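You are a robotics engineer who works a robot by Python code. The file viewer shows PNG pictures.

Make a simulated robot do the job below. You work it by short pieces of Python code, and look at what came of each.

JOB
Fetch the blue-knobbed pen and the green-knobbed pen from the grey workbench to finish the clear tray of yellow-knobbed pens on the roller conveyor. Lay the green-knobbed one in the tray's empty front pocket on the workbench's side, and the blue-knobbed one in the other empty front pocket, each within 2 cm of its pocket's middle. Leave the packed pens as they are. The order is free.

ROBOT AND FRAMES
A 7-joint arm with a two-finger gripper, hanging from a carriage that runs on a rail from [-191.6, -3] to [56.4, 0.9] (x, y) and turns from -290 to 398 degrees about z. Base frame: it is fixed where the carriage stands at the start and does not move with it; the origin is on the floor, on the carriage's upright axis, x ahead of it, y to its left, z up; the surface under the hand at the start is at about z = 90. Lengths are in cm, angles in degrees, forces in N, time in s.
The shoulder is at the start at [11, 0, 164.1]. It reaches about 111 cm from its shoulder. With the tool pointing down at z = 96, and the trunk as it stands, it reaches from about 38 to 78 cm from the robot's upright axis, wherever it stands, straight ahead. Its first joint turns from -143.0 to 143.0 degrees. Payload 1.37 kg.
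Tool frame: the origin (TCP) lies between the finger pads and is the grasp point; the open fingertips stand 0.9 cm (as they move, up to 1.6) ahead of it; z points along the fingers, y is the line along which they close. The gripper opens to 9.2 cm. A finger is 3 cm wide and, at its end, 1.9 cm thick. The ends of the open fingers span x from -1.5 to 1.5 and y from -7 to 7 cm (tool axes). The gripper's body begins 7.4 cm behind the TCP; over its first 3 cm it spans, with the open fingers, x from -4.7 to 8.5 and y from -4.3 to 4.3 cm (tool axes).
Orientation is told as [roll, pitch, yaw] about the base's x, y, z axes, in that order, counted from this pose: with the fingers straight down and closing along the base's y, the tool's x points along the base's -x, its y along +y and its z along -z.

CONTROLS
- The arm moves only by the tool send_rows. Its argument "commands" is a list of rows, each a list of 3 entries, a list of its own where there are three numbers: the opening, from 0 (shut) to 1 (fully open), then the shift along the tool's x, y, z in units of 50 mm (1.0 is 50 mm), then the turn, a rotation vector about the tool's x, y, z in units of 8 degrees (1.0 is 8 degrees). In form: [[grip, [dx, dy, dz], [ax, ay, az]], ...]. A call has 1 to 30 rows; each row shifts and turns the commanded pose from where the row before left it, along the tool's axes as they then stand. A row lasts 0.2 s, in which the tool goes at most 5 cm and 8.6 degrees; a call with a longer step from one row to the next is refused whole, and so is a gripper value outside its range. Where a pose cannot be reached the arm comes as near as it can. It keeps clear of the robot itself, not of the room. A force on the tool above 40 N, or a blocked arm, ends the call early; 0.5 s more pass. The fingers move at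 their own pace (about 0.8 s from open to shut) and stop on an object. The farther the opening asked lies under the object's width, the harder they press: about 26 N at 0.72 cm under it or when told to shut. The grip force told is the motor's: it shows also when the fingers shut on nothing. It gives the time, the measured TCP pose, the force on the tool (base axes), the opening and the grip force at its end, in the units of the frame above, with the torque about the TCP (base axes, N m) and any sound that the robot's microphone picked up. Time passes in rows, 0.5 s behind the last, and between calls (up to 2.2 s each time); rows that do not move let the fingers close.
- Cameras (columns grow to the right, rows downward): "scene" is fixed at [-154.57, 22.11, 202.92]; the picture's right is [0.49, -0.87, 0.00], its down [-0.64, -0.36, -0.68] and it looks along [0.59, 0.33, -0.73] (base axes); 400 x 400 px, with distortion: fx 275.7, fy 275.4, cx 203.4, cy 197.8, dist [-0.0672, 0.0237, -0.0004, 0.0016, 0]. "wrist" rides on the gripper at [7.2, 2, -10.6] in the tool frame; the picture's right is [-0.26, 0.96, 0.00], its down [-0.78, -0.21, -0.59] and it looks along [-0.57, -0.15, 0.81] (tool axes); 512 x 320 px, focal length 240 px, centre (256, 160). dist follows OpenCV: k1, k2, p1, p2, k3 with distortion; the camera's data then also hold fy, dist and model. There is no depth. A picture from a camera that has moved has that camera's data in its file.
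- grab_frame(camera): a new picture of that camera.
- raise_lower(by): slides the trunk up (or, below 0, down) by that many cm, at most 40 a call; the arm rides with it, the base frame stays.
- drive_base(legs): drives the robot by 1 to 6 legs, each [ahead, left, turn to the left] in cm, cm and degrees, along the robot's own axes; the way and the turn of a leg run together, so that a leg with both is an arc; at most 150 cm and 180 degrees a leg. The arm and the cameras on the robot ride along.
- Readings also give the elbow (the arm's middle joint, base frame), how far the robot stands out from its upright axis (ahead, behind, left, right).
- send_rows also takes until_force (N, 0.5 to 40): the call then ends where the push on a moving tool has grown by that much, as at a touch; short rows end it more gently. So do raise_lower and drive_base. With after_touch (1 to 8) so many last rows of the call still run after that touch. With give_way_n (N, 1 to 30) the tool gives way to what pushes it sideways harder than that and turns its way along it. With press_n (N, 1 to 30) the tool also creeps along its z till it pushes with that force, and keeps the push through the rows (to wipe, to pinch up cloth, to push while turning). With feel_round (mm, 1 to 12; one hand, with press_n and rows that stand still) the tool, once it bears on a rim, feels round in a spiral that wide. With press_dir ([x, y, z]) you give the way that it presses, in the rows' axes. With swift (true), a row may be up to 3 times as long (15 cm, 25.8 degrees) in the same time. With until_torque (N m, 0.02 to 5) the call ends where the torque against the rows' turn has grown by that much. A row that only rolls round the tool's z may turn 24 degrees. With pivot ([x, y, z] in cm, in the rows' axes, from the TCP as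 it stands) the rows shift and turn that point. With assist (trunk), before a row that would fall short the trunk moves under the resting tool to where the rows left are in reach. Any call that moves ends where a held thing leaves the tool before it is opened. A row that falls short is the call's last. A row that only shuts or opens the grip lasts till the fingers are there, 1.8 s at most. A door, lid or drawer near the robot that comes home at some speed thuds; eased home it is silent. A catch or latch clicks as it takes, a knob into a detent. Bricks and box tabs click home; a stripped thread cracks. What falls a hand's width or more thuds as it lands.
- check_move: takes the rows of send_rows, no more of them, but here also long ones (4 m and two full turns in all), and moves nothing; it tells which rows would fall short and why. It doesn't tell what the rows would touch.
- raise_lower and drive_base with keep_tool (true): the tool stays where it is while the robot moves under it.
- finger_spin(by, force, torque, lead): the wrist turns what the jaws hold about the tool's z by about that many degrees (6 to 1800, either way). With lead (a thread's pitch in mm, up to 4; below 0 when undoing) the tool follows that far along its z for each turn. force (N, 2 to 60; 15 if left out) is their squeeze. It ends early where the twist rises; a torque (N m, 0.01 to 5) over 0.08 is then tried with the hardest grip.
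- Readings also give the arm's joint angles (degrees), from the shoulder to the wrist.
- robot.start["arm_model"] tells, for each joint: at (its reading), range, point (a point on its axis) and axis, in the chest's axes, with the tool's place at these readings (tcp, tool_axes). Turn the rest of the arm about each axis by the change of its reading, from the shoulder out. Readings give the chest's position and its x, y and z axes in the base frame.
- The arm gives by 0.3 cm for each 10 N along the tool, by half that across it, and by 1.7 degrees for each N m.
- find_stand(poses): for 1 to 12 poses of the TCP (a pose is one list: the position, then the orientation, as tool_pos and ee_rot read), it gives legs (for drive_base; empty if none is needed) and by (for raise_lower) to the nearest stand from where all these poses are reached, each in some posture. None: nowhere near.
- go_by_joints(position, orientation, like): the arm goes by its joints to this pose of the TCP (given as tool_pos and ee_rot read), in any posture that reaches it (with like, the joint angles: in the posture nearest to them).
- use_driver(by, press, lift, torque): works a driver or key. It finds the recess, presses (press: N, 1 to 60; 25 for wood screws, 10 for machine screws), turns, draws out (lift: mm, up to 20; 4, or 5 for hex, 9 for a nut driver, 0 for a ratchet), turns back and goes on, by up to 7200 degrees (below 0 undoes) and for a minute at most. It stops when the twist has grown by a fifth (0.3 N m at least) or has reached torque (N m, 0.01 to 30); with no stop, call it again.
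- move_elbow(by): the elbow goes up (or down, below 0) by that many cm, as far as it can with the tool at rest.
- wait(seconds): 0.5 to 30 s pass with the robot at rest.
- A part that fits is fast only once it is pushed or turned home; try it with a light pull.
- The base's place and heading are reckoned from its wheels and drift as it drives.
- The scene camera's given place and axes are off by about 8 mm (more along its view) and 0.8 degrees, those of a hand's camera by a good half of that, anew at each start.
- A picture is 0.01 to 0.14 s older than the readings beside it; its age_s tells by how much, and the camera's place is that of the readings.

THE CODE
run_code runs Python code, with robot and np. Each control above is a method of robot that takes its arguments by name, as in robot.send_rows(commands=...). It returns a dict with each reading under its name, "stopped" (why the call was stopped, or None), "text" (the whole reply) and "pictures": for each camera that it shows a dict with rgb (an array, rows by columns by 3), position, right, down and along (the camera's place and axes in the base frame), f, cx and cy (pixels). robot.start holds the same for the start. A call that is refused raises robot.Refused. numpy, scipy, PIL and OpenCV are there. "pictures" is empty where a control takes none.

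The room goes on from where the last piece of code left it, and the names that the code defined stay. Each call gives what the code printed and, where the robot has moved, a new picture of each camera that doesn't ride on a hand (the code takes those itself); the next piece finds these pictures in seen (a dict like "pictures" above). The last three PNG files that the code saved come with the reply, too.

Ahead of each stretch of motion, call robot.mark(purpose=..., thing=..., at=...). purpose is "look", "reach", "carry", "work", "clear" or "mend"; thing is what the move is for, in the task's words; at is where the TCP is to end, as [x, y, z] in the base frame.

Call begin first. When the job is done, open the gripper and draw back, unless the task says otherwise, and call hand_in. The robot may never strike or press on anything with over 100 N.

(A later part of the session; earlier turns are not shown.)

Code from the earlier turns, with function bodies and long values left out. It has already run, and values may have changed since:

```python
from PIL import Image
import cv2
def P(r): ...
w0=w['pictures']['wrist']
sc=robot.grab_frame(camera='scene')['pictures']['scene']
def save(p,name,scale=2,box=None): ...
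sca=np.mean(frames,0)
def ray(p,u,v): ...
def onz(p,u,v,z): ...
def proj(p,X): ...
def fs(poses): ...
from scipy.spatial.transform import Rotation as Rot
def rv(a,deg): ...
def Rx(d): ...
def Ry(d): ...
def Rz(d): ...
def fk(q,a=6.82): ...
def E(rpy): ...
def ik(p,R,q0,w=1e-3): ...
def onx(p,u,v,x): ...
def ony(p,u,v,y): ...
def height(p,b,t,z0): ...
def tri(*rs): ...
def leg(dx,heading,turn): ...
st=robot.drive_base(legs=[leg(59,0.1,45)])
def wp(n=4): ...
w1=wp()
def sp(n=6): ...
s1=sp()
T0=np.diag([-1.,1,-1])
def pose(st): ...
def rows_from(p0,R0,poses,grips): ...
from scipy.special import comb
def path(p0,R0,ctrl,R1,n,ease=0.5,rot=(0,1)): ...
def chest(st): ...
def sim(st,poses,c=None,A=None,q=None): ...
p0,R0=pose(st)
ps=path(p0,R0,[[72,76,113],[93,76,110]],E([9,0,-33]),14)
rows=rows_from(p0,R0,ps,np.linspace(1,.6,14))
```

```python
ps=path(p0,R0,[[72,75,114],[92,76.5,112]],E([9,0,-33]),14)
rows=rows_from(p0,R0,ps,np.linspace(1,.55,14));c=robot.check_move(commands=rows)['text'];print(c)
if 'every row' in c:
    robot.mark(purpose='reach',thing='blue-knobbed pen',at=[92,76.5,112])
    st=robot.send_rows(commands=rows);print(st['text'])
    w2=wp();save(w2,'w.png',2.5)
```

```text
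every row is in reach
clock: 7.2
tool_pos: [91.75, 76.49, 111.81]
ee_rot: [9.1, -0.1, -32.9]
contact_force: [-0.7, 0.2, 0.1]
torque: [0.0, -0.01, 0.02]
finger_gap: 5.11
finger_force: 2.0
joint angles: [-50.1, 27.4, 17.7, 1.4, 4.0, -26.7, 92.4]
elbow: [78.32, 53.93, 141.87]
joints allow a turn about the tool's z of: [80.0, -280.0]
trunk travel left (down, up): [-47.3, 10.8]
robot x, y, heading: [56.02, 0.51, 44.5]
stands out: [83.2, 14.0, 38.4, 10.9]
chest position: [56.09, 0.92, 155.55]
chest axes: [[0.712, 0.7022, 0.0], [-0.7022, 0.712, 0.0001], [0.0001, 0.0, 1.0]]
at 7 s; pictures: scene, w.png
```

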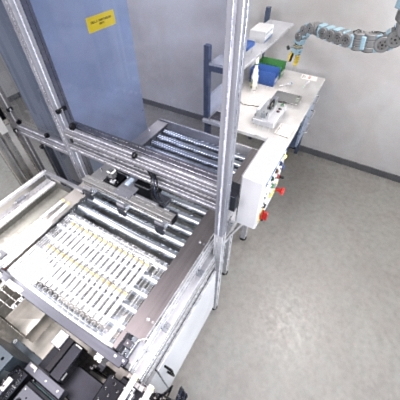

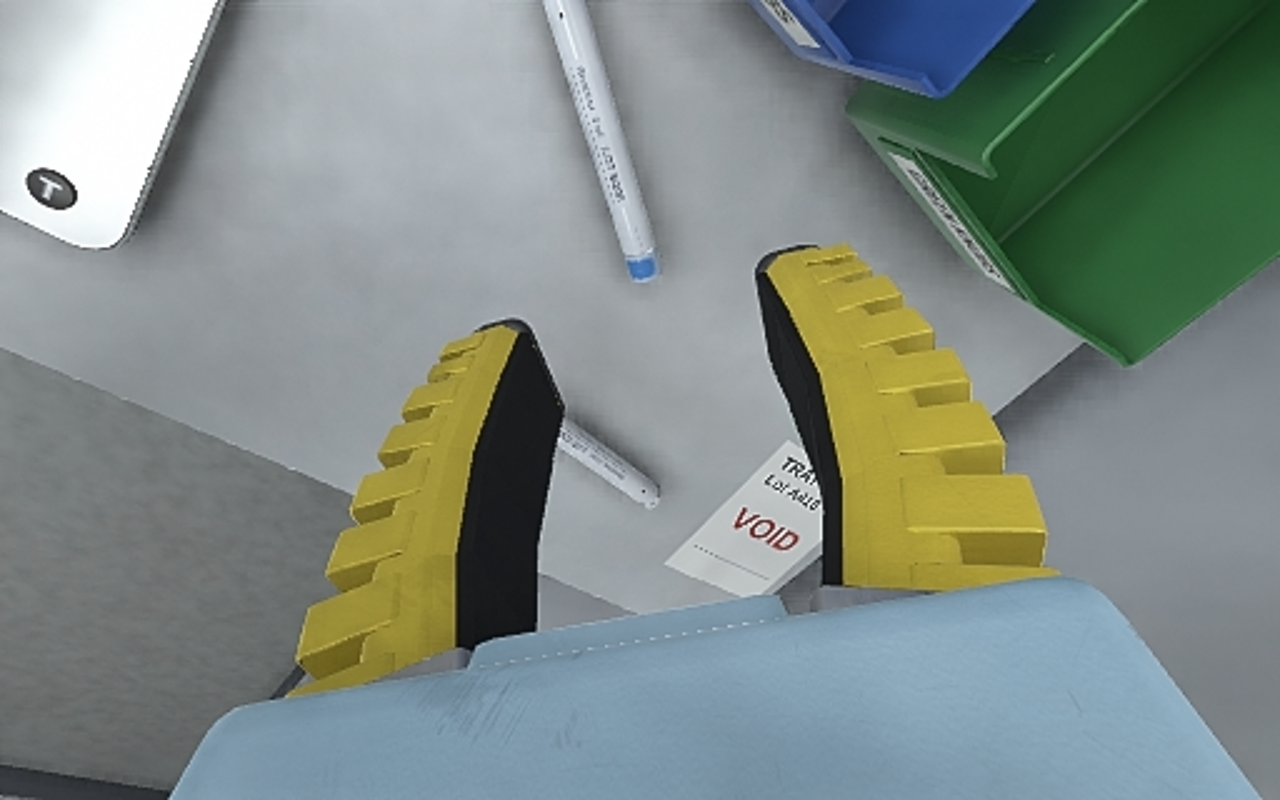

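```python
def oz(p,u,v,z,k=2.5): return onz(p,u/k,v/k,z)
for z in (90,90.8):
    print(z,'knob',oz(w2,645,279,z),'top',oz(w2,564,0,z),'w',np.linalg.norm(oz(w2,541,0,z)-oz(w2,587,-9,z)),'green',oz(w2,653,497,z),oz(w2,565,434,z))
    print('tip',oz(w1,585,603,z))
print('bin top',[oz(w2,940,97,z) for z in (102,104,106)])
def ortho(p,cx,cy,z,half=12,ppc=40,name='o.png',hy=None,grid=True):
    hy=hy or half
    xs=cx+(np.arange(int(2*half*ppc))/ppc-half);ys=cy+hy-np.arange(int(2*hy*ppc))/ppc
    X,Y=np.meshgrid(xs,ys);Pn=np.stack([X,Y,np.full_like(X,z)],-1)
    uv=proj(p,Pn)
    im=cv2.remap(np.asarray(p['rgb'],np.float32),(uv[0]-.5).astype(np.float32),(uv[1]-.5).astype(np.float32),cv2.INTER_CUBIC)
    im=np.ascontiguousarray(np.clip(im,0,255).astype(np.uint8))
    if grid:
        for x in range(int(np.ceil(xs[0])),int(xs[-1])+1):
            for y in range(int(np.ceil(ys[-1])),int(ys[0])+1):
                if x%2==0 and y%2==0: cv2.circle(im,(int((x-xs[0])*ppc),int((ys[0]-y)*ppc)),1,(255,0,0),-1)
            if x%2==0: cv2.putText(im,str(x),(int((x-xs[0])*ppc)-14,12),0,.42,(255,0,0),1)
        for y in range(int(np.ceil(ys[-1])),int(ys[0])+1):
            if y%2==0: cv2.putText(im,str(y),(2,int((ys[0]-y)*ppc)+4),0,.42,(255,0,0),1)
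    if name: Image.fromarray(im).save(name)
    return im
_=ortho(w2,102,72,90.8,20,28)
save(w2,'a.png',6,(160,0,380,160))
```

```text
90 knob [98.81 74.05 90.  ] top [87.   81.68 90.  ] w 2.1072565073768628 green [110.78  61.61  90.  ] [101.88  62.47  90.  ]
tip [87.21 82.57 90.  ]
90.8 knob [98.49 74.21 90.8 ] top [86.97 81.65 90.8 ] w 2.05552882385735 green [110.17  62.07  90.8 ] [101.49  62.92  90.8 ]
tip [86.16 82.12 90.8 ]
bin top [array([ 97.63,  87.49, 102.  ]), array([ 96.49,  86.83, 104.  ]), array([ 95.35,  86.16, 106.  ])]
at 7 s; pictures: o.png, a.png
```

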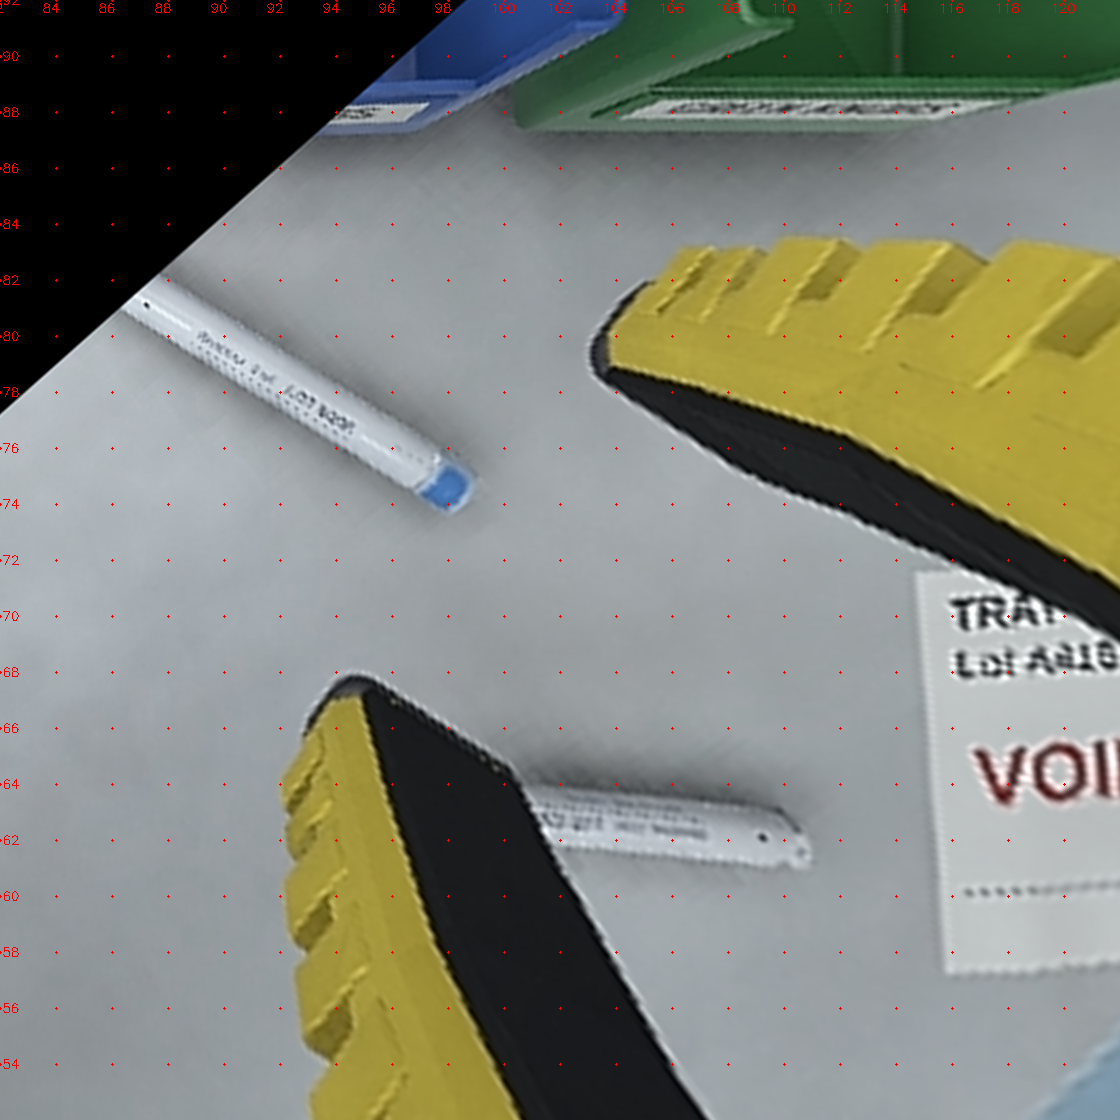

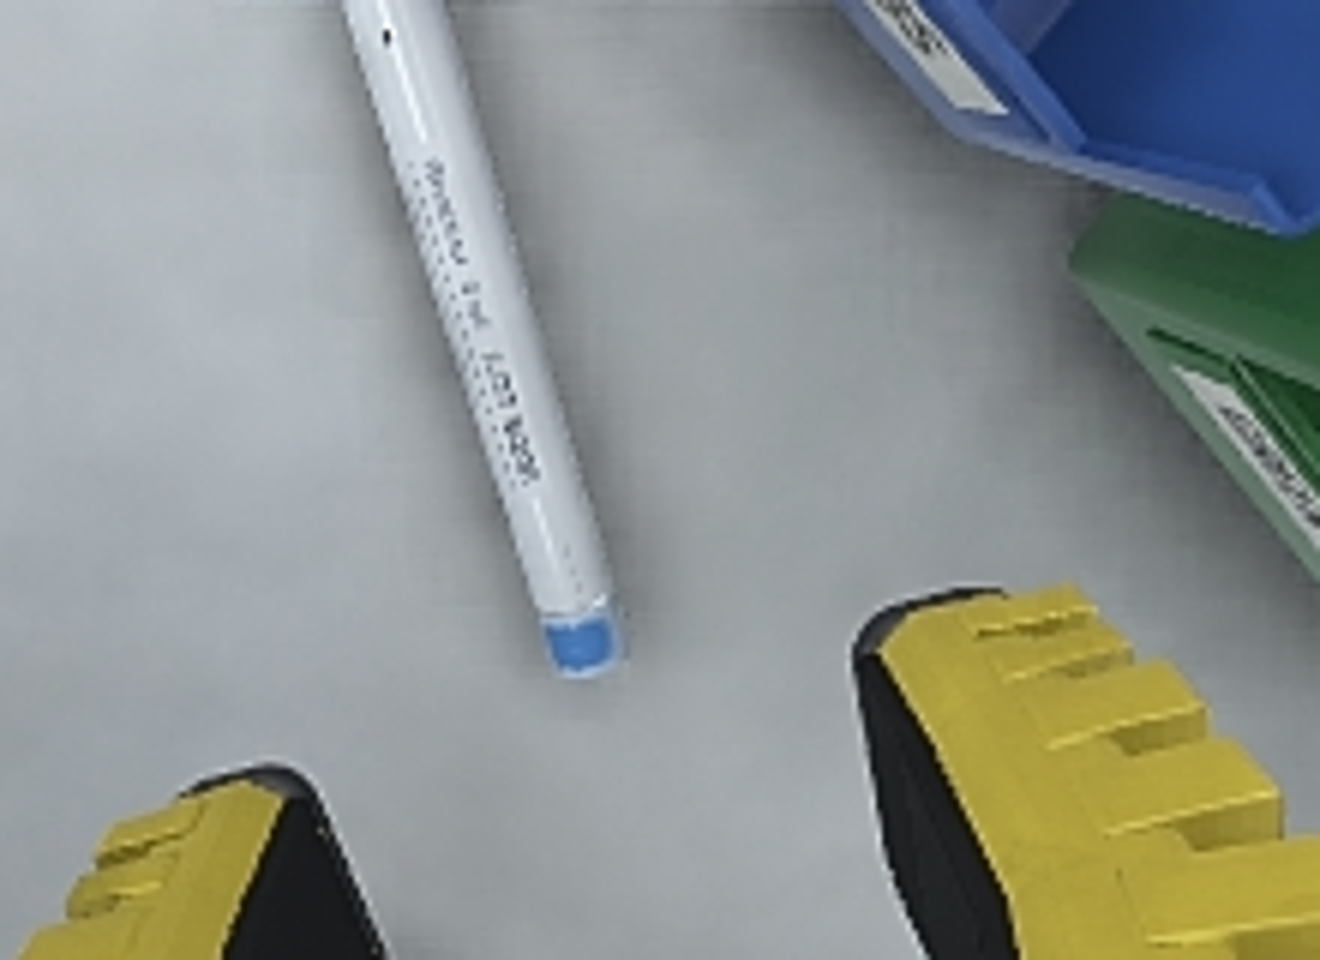

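```python
st2=st
def toolview(p,st,x0,name,ppc=100,yr=(-6,6),zr=(-4,3)):
    P0,R=pose(st);R=R@T0
    ys=np.arange(yr[0],yr[1],1/ppc);zs=np.arange(zr[0],zr[1],1/ppc)
    Y,Z=np.meshgrid(ys,zs);Pn=np.stack([np.full_like(Y,x0),Y,Z],-1)@R.T+P0
    uv=proj(p,Pn)
    im=cv2.remap(np.asarray(p['rgb'],np.float32),(uv[0]-.5).astype(np.float32),(uv[1]-.5).astype(np.float32),cv2.INTER_CUBIC)
    im=np.ascontiguousarray(np.clip(im,0,255).astype(np.uint8))
    for y in range(yr[0],yr[1]):
        for z in range(zr[0],zr[1]):
            cv2.circle(im,(int((y-yr[0])*ppc),int((z-zr[0])*ppc)),5 if y==z==0 else 2,(255,0,0),-1)
    Image.fromarray(im).save(name)
toolview(w2,st2,1.5,'a.png');toolview(w2,st2,0.7,'b.png')
c0,A0=chest(st)
for drop in (16,18,20,24,28):
    for lean in (6,8,10,12):
        q,e=ik(A0.T@(np.array([92.15,78.2,91.8])-c0+[0,0,drop]),A0.T@E([lean,0,-33]),st['joint angles']);print(drop,lean,q.round(0),round(e,2))
```

```text
16 6 [-24.  27.  -0.   0.  -1. -25. 102.] 1.17
16 8 [-24.  27.  -0.   0.  -2. -25. 102.] 0.54
16 10 [-30.  27.   4.   1.  -1. -25. 100.] 0.0
16 12 [-40.  26.  11.   1.   3. -24.  97.] 0.0
18 6 [-24.  28.  -0.   0.  -1. -26. 102.] 0.81
18 8 [-24.  28.  -0.   0.  -2. -26. 102.] 0.17
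18 10 [-37.  27.   9.   1.   1. -25.  97.] 0.0
18 12 [-44.  27.  13.   1.   3. -25.  95.] 0.0
20 6 [-24.  28.  -0.   0.  -1. -27. 102.] 0.49
20 8 [-31.  28.   5.   1.  -0. -27.  99.] 0.0
20 10 [-41.  28.  11.   1.   2. -26.  96.] 0.0
20 12 [-47.  27.  15.   2.   3. -26.  94.] 0.0
24 6 [-26.  30.   2.   1.  -1. -28. 101.] 0.01
24 8 [-39.  29.  11.   1.   0. -28.  96.] 0.0
24 10 [-46.  29.  15.   1.   1. -28.  94.] 0.0
24 12 [-51.  28.  18.   2.   2. -27.  93.] 0.0
28 6 [-35.  31.   7.   1.  -1. -30.  97.] 0.0
28 8 [-43.  30.  13.   1.  -1. -29.  95.] 0.0
28 10 [-49.  30.  17.   2.  -0. -29.  93.] 0.0
28 12 [-53.  30.  20.   2.   1. -28.  92.] 0.0
at 7 s; pictures: a.png, b.png
```

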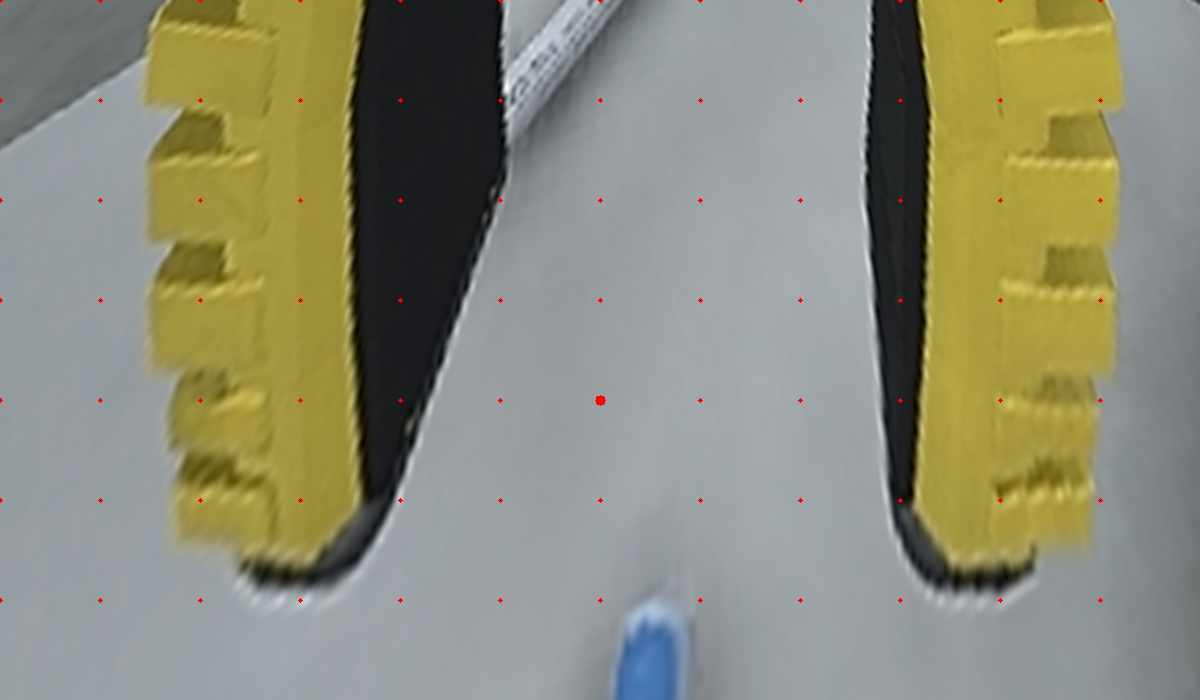

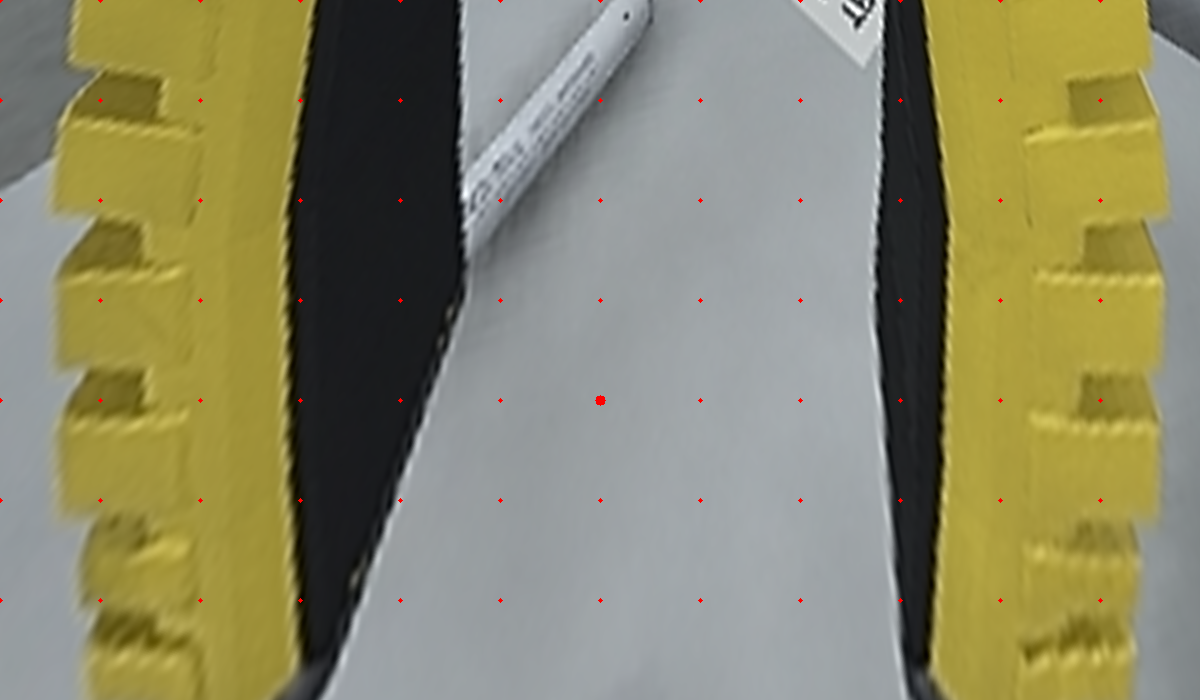

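```python
robot.mark(purpose='reach',thing='blue-knobbed pen',at=[91.8,76.5,95.3])
st=robot.raise_lower(by=-16.5);print(st['text']);st3=st
w3=wp();save(w3,'w.png',2.5);_=ortho(w3,98,74,90.8,14,40)
```

```text
clock: 10.1
tool_pos: [91.72, 76.46, 95.27]
ee_rot: [9.1, -0.1, -32.9]
contact_force: [-0.2, 0.5, -0.4]
torque: [0.02, -0.01, 0.0]
finger_gap: 5.11
finger_force: 2.0
joint angles: [-50.0, 27.5, 17.7, 1.2, 3.8, -26.6, 92.4]
elbow: [78.33, 53.9, 125.38]
trunk travel left (down, up): [-30.8, 27.3]
robot x, y, heading: [56.02, 0.51, 44.5]
stands out: [83.2, 14.0, 38.4, 10.9]
chest position: [56.12, 0.8, 139.05]
chest axes: [[0.712, 0.7022, 0.0], [-0.7022, 0.712, 0.0], [0.0, 0.0, 1.0]]
at 10 s; pictures: scene, w.png, o.png
```

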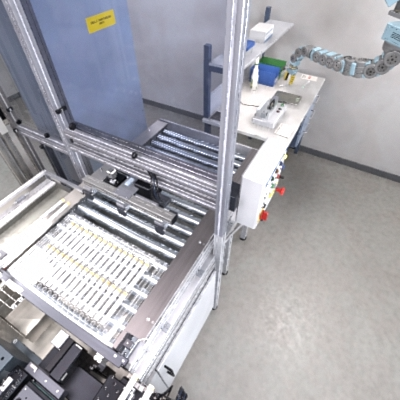

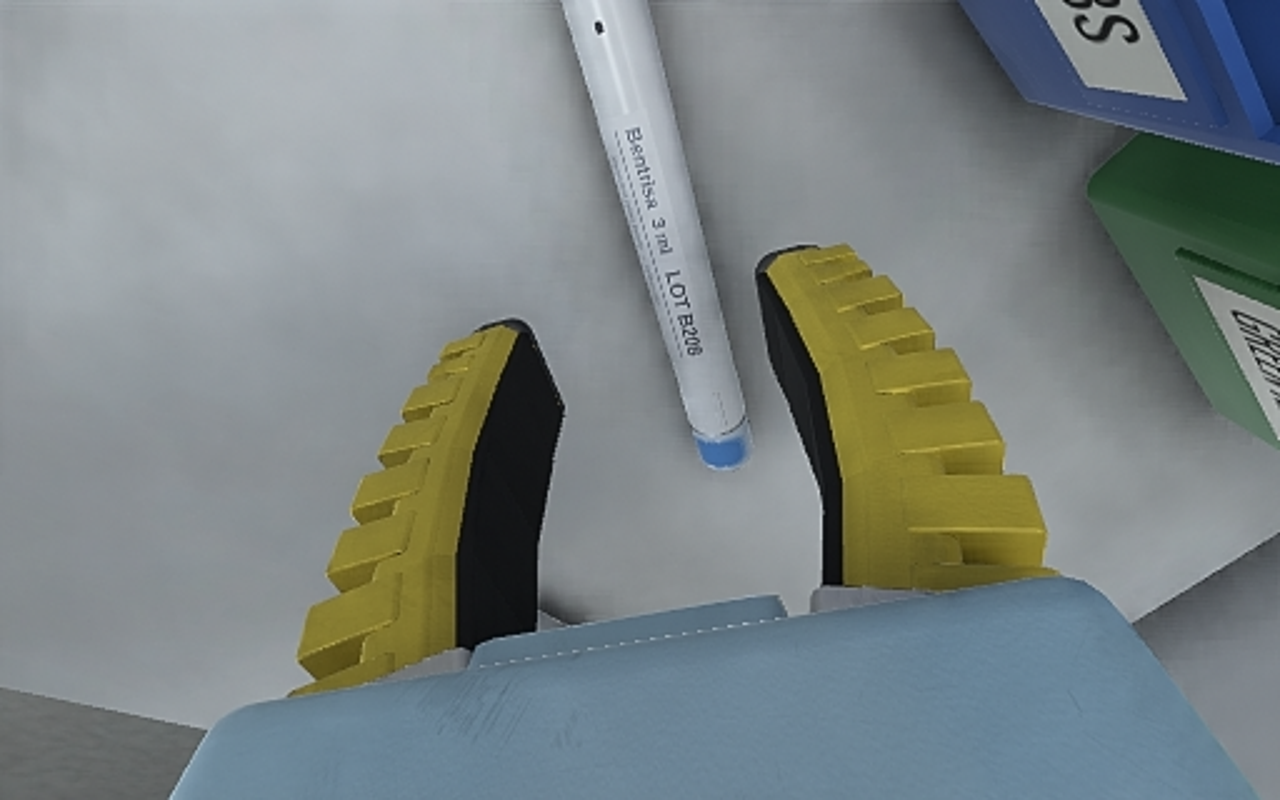

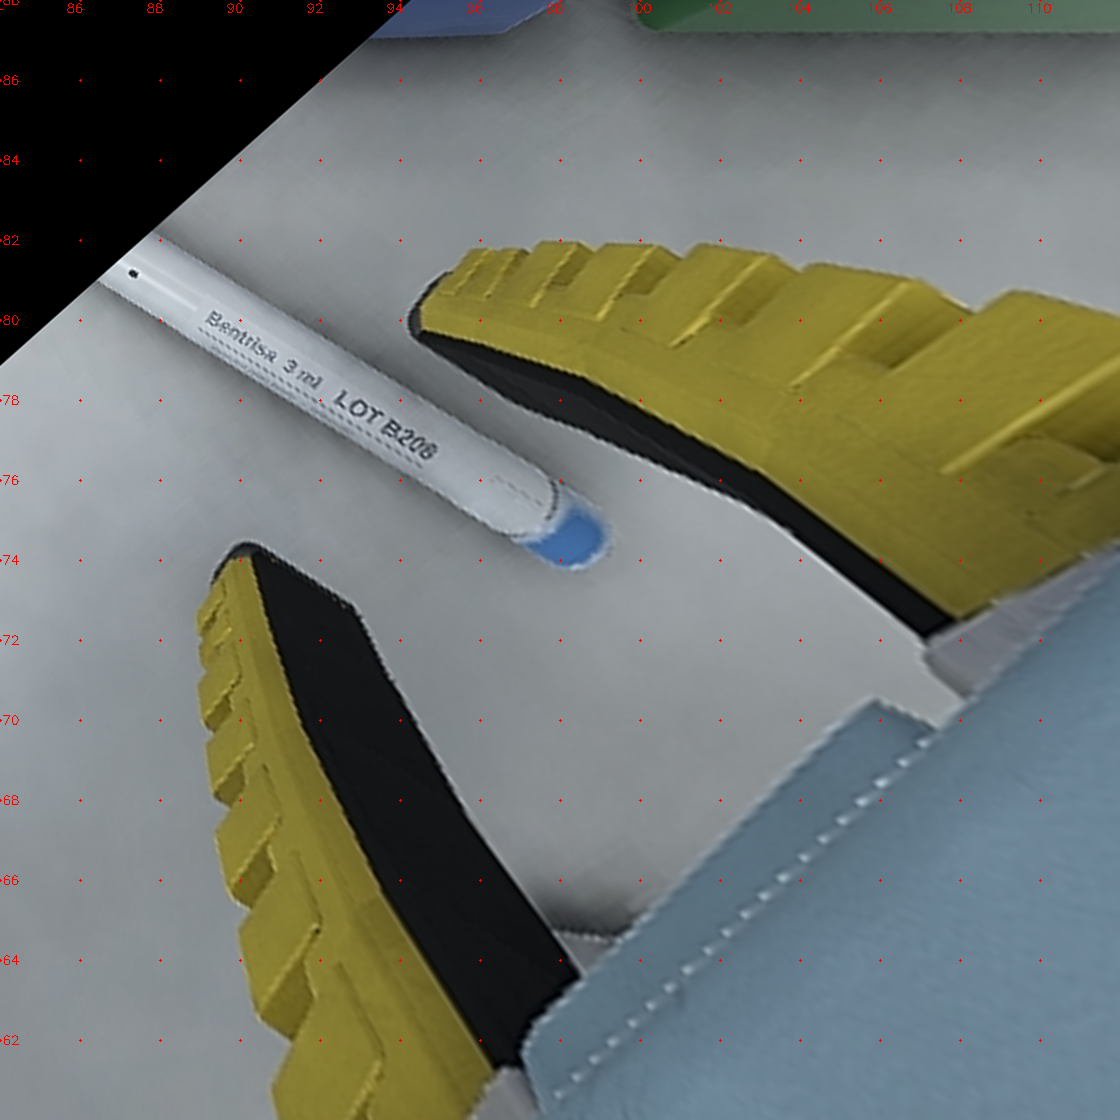

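```python
def r25(p,u,v): return ray(p,u/2.5,v/2.5)
for n,a,b in [('knob',(642,268),(722,452)),('txt',(618,201),(697,355)),('bluebin',(795,55),(1030,103)),('greenbin',(846,110),(1088,190))]:
    print(n,tri(r25(w2,*a),r25(w3,*b)))
print('edge',[oz(w3,0,687,z) for z in (89.5,90,90.5)],[oz(w2,340,488,z) for z in (89.5,90,90.5)])
p0,R0=pose(st)
for lean in (8,9,10,11):
    ps=path(p0,R0,[[91.9,77.9,94.3],[91.93,77.93,93.5],[91.93,77.93,91.6]],E([lean,0,-32.7]),6,rot=(0,.4))
    print(lean,robot.check_move(commands=rows_from(p0,R0,ps,[.4]*6))['text'])
```

```text
knob (array([97.68, 74.74, 91.46]), [0.03, 0.03])
txt (array([94.24, 76.8 , 91.77]), [0.13, 0.13])
bluebin (array([96.64, 87.24, 90.82]), [0.04, 0.04])
greenbin (array([100.95,  87.66,  90.02]), [0.01, 0.01])
edge [array([83.83, 49.35, 89.5 ]), array([83.89, 50.29, 90.  ]), array([83.95, 51.24, 90.5 ])] [array([92.53, 49.91, 89.5 ]), array([92.43, 50.37, 90.  ]), array([92.33, 50.84, 90.5 ])]
8 every row is in reach
9 every row is in reach
10 every row is in reach
11 every row is in reach
at 10 s; pictures: scene
```

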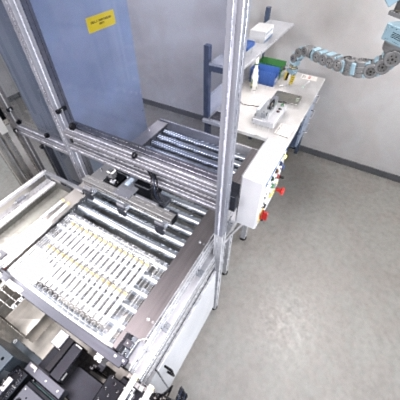

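```python
ps=path(p0,R0,[[91.9,77.9,94.3],[91.93,77.93,93.5],[91.93,77.93,91.85]],E([8.7,0,-32.7]),8,rot=(0,.4))
robot.mark(purpose='reach',thing='blue-knobbed pen',at=[91.93,77.93,91.85])
st=robot.send_rows(commands=rows_from(p0,R0,ps,[.5,.45,.4,.36,.36,.36,.36,.36]),until_force=4);print(st['text']);st4=st
w4=wp();save(w4,'w.png',2.5)
```

```text
clock: 12.5
tool_pos: [91.94, 77.92, 92.02]
ee_rot: [8.8, -0.1, -33.0]
contact_force: [-0.4, 0.7, -0.4]
torque: [-0.02, -0.02, -0.03]
finger_gap: 3.42
finger_force: 2.9
joint angles: [-23.4, 27.9, -0.5, -0.5, -2.2, -24.3, 102.5]
elbow: [82.1, 54.54, 124.21]
joints allow a turn about the tool's z of: [70.0, -90.0]
trunk travel left (down, up): [-30.8, 27.3]
robot x, y, heading: [56.02, 0.51, 44.5]
stands out: [83.7, 14.0, 39.4, 10.2]
chest position: [56.13, 0.81, 139.02]
chest axes: [[0.712, 0.7021, 0.0001], [-0.7021, 0.712, 0.0], [-0.0001, -0.0001, 1.0]]
at 12 s; pictures: scene, w.png
```

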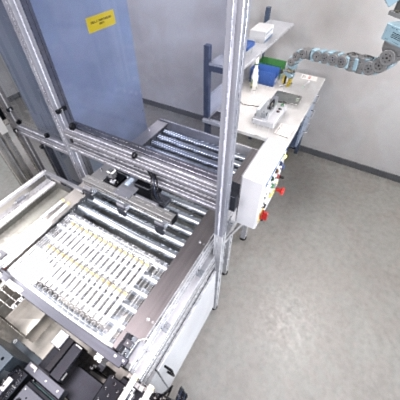

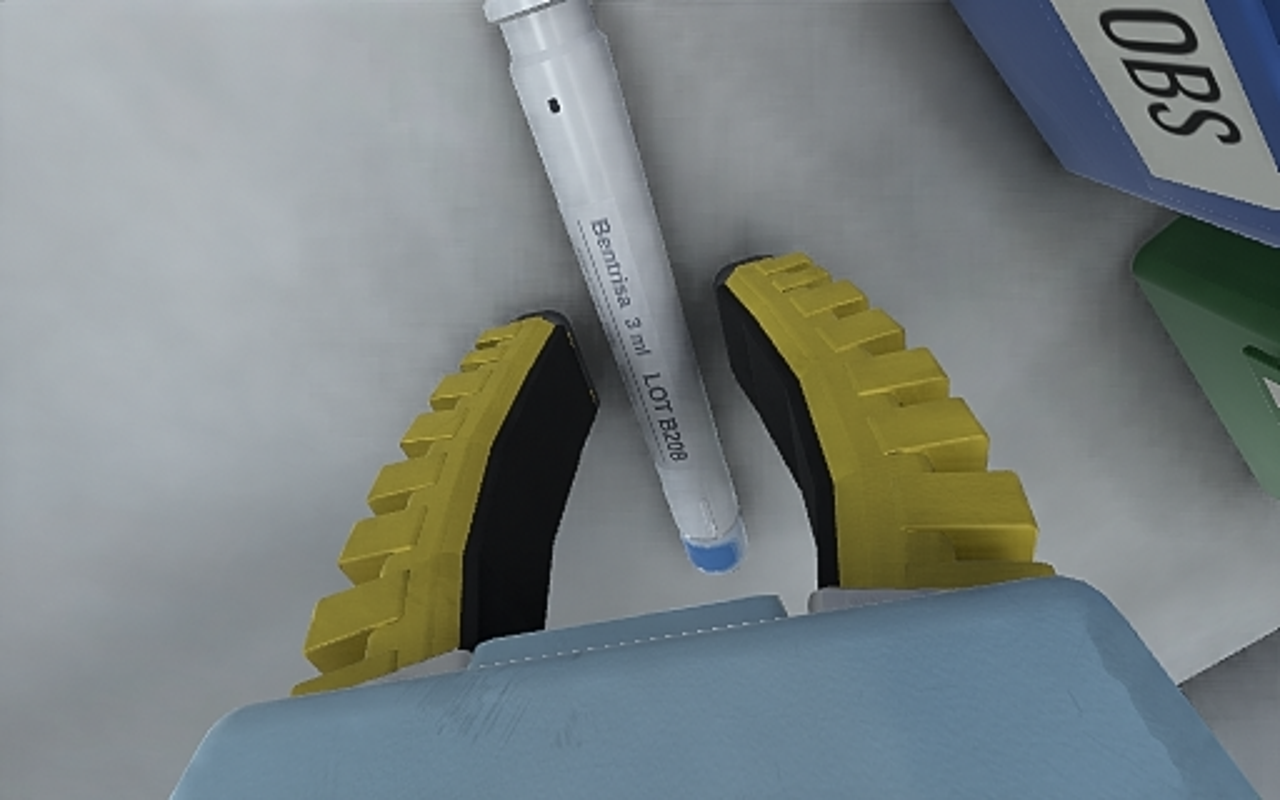

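```python
p0,R0=pose(st)
ps=[(p0+[0,0,-.2],R0)]*5
robot.mark(purpose='reach',thing='blue-knobbed pen',at=[91.94,77.92,91.82])
st=robot.send_rows(commands=rows_from(p0,R0,ps,[.3,.2,.1,0,0]));print(st['text']);st5=st
w5=wp();save(w5,'w.png',2.5);toolview(w5,st5,1.5,'a.png')
```

```text
clock: 14.5
tool_pos: [91.78, 78.02, 91.95]
ee_rot: [8.7, 0.0, -32.8]
contact_force: [1.1, -0.6, 3.5]
mean force: [-0.18, -0.18, 1.7]
torque: [-0.02, 0.03, 0.02]
finger_gap: 0.72
finger_force: 26.4
joint angles: [-23.9, 27.8, -0.1, -0.4, -1.8, -24.4, 102.1]
elbow: [81.98, 54.79, 124.1]
joints allow a turn about the tool's z of: [0.0, -10.0]
trunk travel left (down, up): [-30.8, 27.3]
robot x, y, heading: [56.02, 0.51, 44.5]
stands out: [83.2, 14.0, 39.4, 10.2]
chest position: [56.13, 0.82, 139.09]
chest axes: [[0.712, 0.7022, 0.0002], [-0.7022, 0.712, 0.0001], [-0.0001, -0.0002, 1.0]]
at 15 s; pictures: scene, w.png, a.png
```

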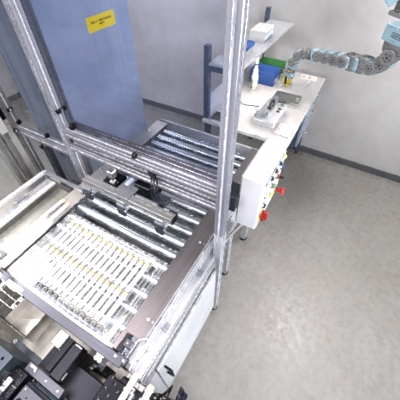

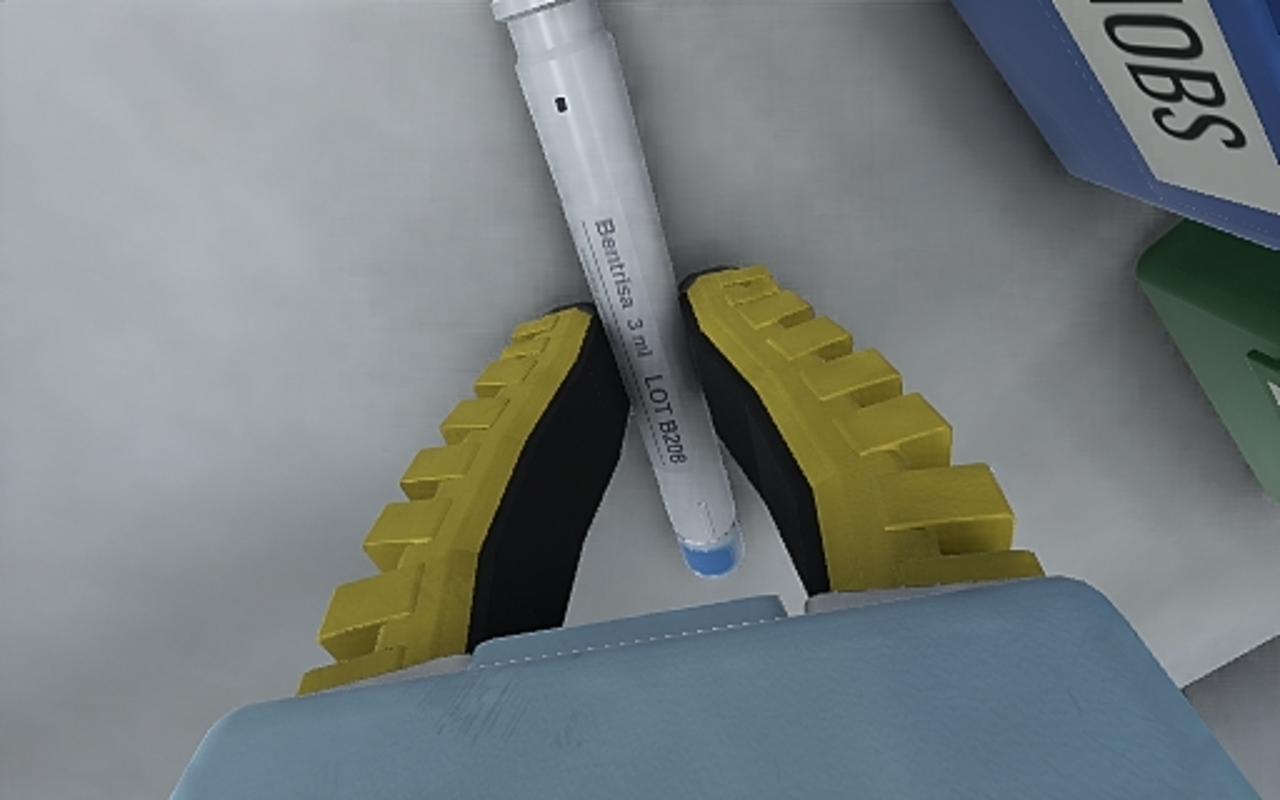

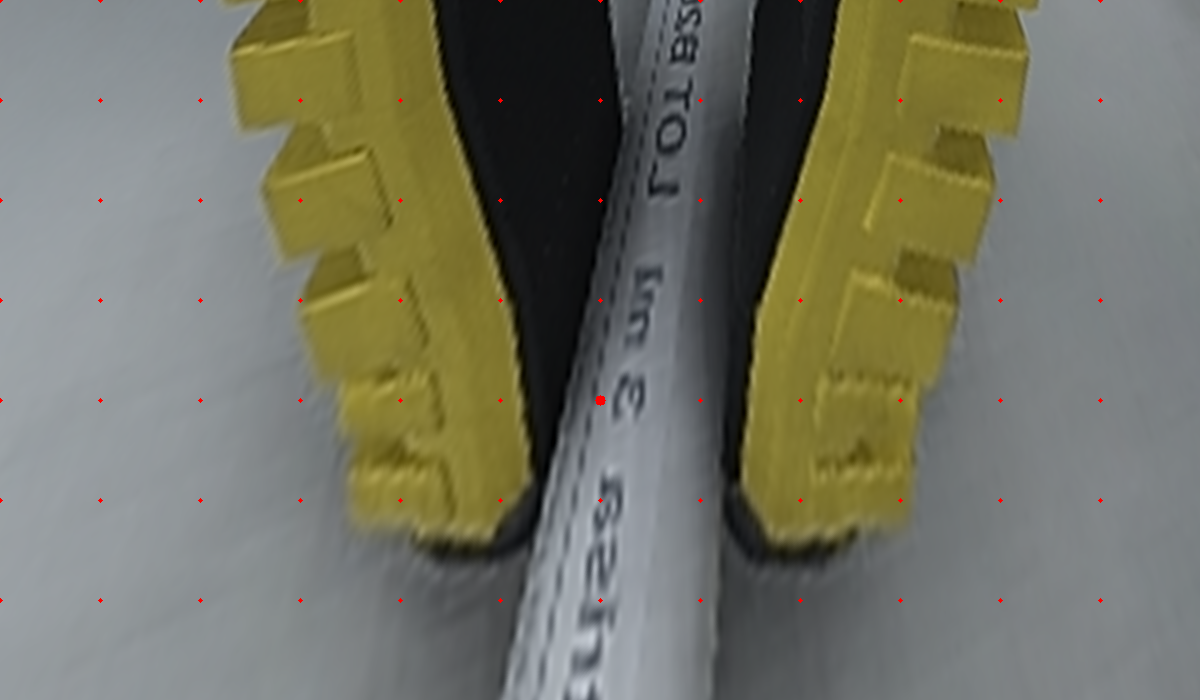

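```python
p0,R0=pose(st)
ps=path(p0,R0,[[91.6,77.6,101],[89.4,72.1,108]],E([0,0,-9]),8,ease=.7,rot=(.15,1))
rows=rows_from(p0,R0,ps,[0]*8);c=robot.check_move(commands=rows)['text'];print(c)
if 'every row' in c:
    robot.mark(purpose='carry',thing='blue-knobbed pen',at=[89.4,72.1,108])
    st=robot.send_rows(commands=rows);print(st['text']);st6=st
    w6=wp();save(w6,'w.png',2.5);_=ortho(w6,104,64,90.95,12,40)
```

```text
every row is in reach
clock: 16.5
tool_pos: [90.32, 73.76, 105.48]
ee_rot: [2.0, -0.4, -13.9]
contact_force: [-0.3, -0.2, 0.4]
torque: [0.05, 0.01, 0.03]
finger_gap: 0.03
finger_force: 4.2
joint angles: [-3.4, 37.5, -15.0, -8.5, 11.0, -24.6, 87.3]
elbow: [84.04, 53.18, 140.23]
joints allow a turn about the tool's z of: [80.0, -260.0]
trunk travel left (down, up): [-30.7, 27.4]
robot x, y, heading: [56.02, 0.51, 44.5]
stands out: [81.5, 14.0, 37.2, 10.0]
chest position: [56.12, 0.8, 139.04]
chest axes: [[0.7119, 0.7023, -0.0001], [-0.7023, 0.7119, -0.0001], [0.0, 0.0001, 1.0]]
heard: thud
stopped in row 7: the held thing left the tool; the commanded pose is now the measured one
at 17 s; pictures: scene, w.png, o.png
```

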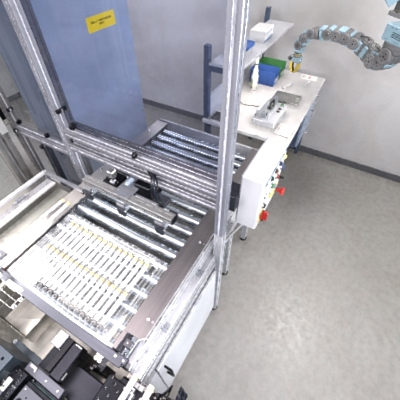

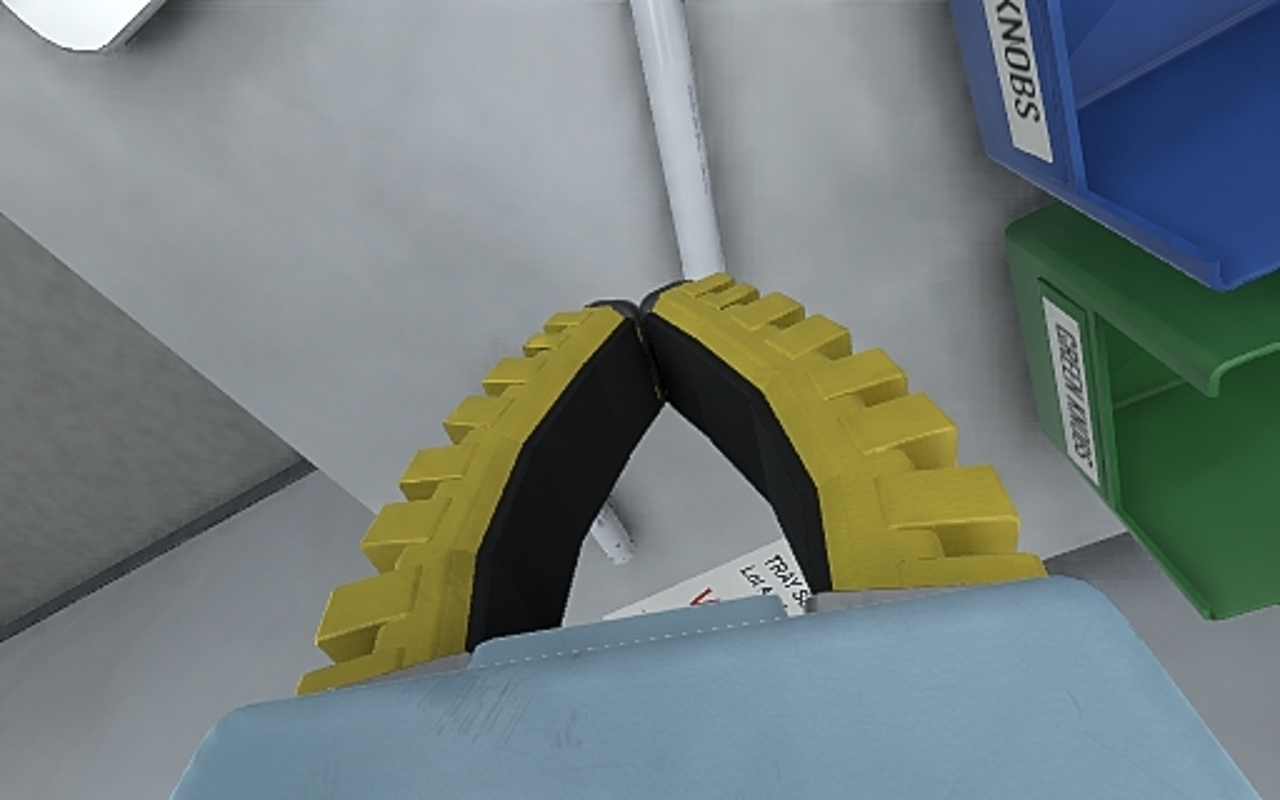

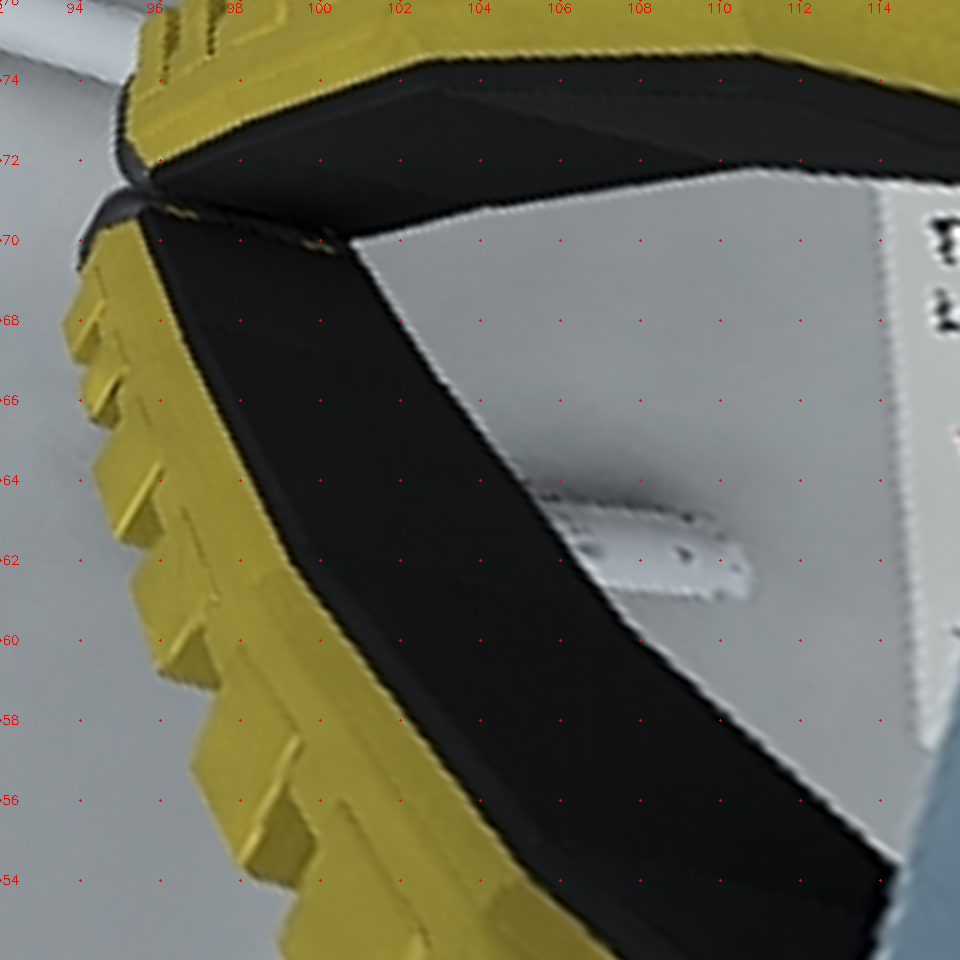

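```python
w6b=wp();print(np.abs(w6b['rgb']-w6['rgb']).max())
_=ortho(w6b,92,76,91.0,12,40)
toolview(w6b,st6,1.5,'a.png');toolview(w4,st4,1.5,'b.png')
im=np.vstack([np.array(Image.open('a.png')),np.array(Image.open('b.png'))]);Image.fromarray(im).save('a.png')
s6=sp();im=np.vstack([s1['rgb'][72:96,268:318],s6['rgb'][72:96,268:318]]);save(im,'b.png',20)
```

```text
16.75
at 17 s; pictures: o.png, a.png, b.png
```

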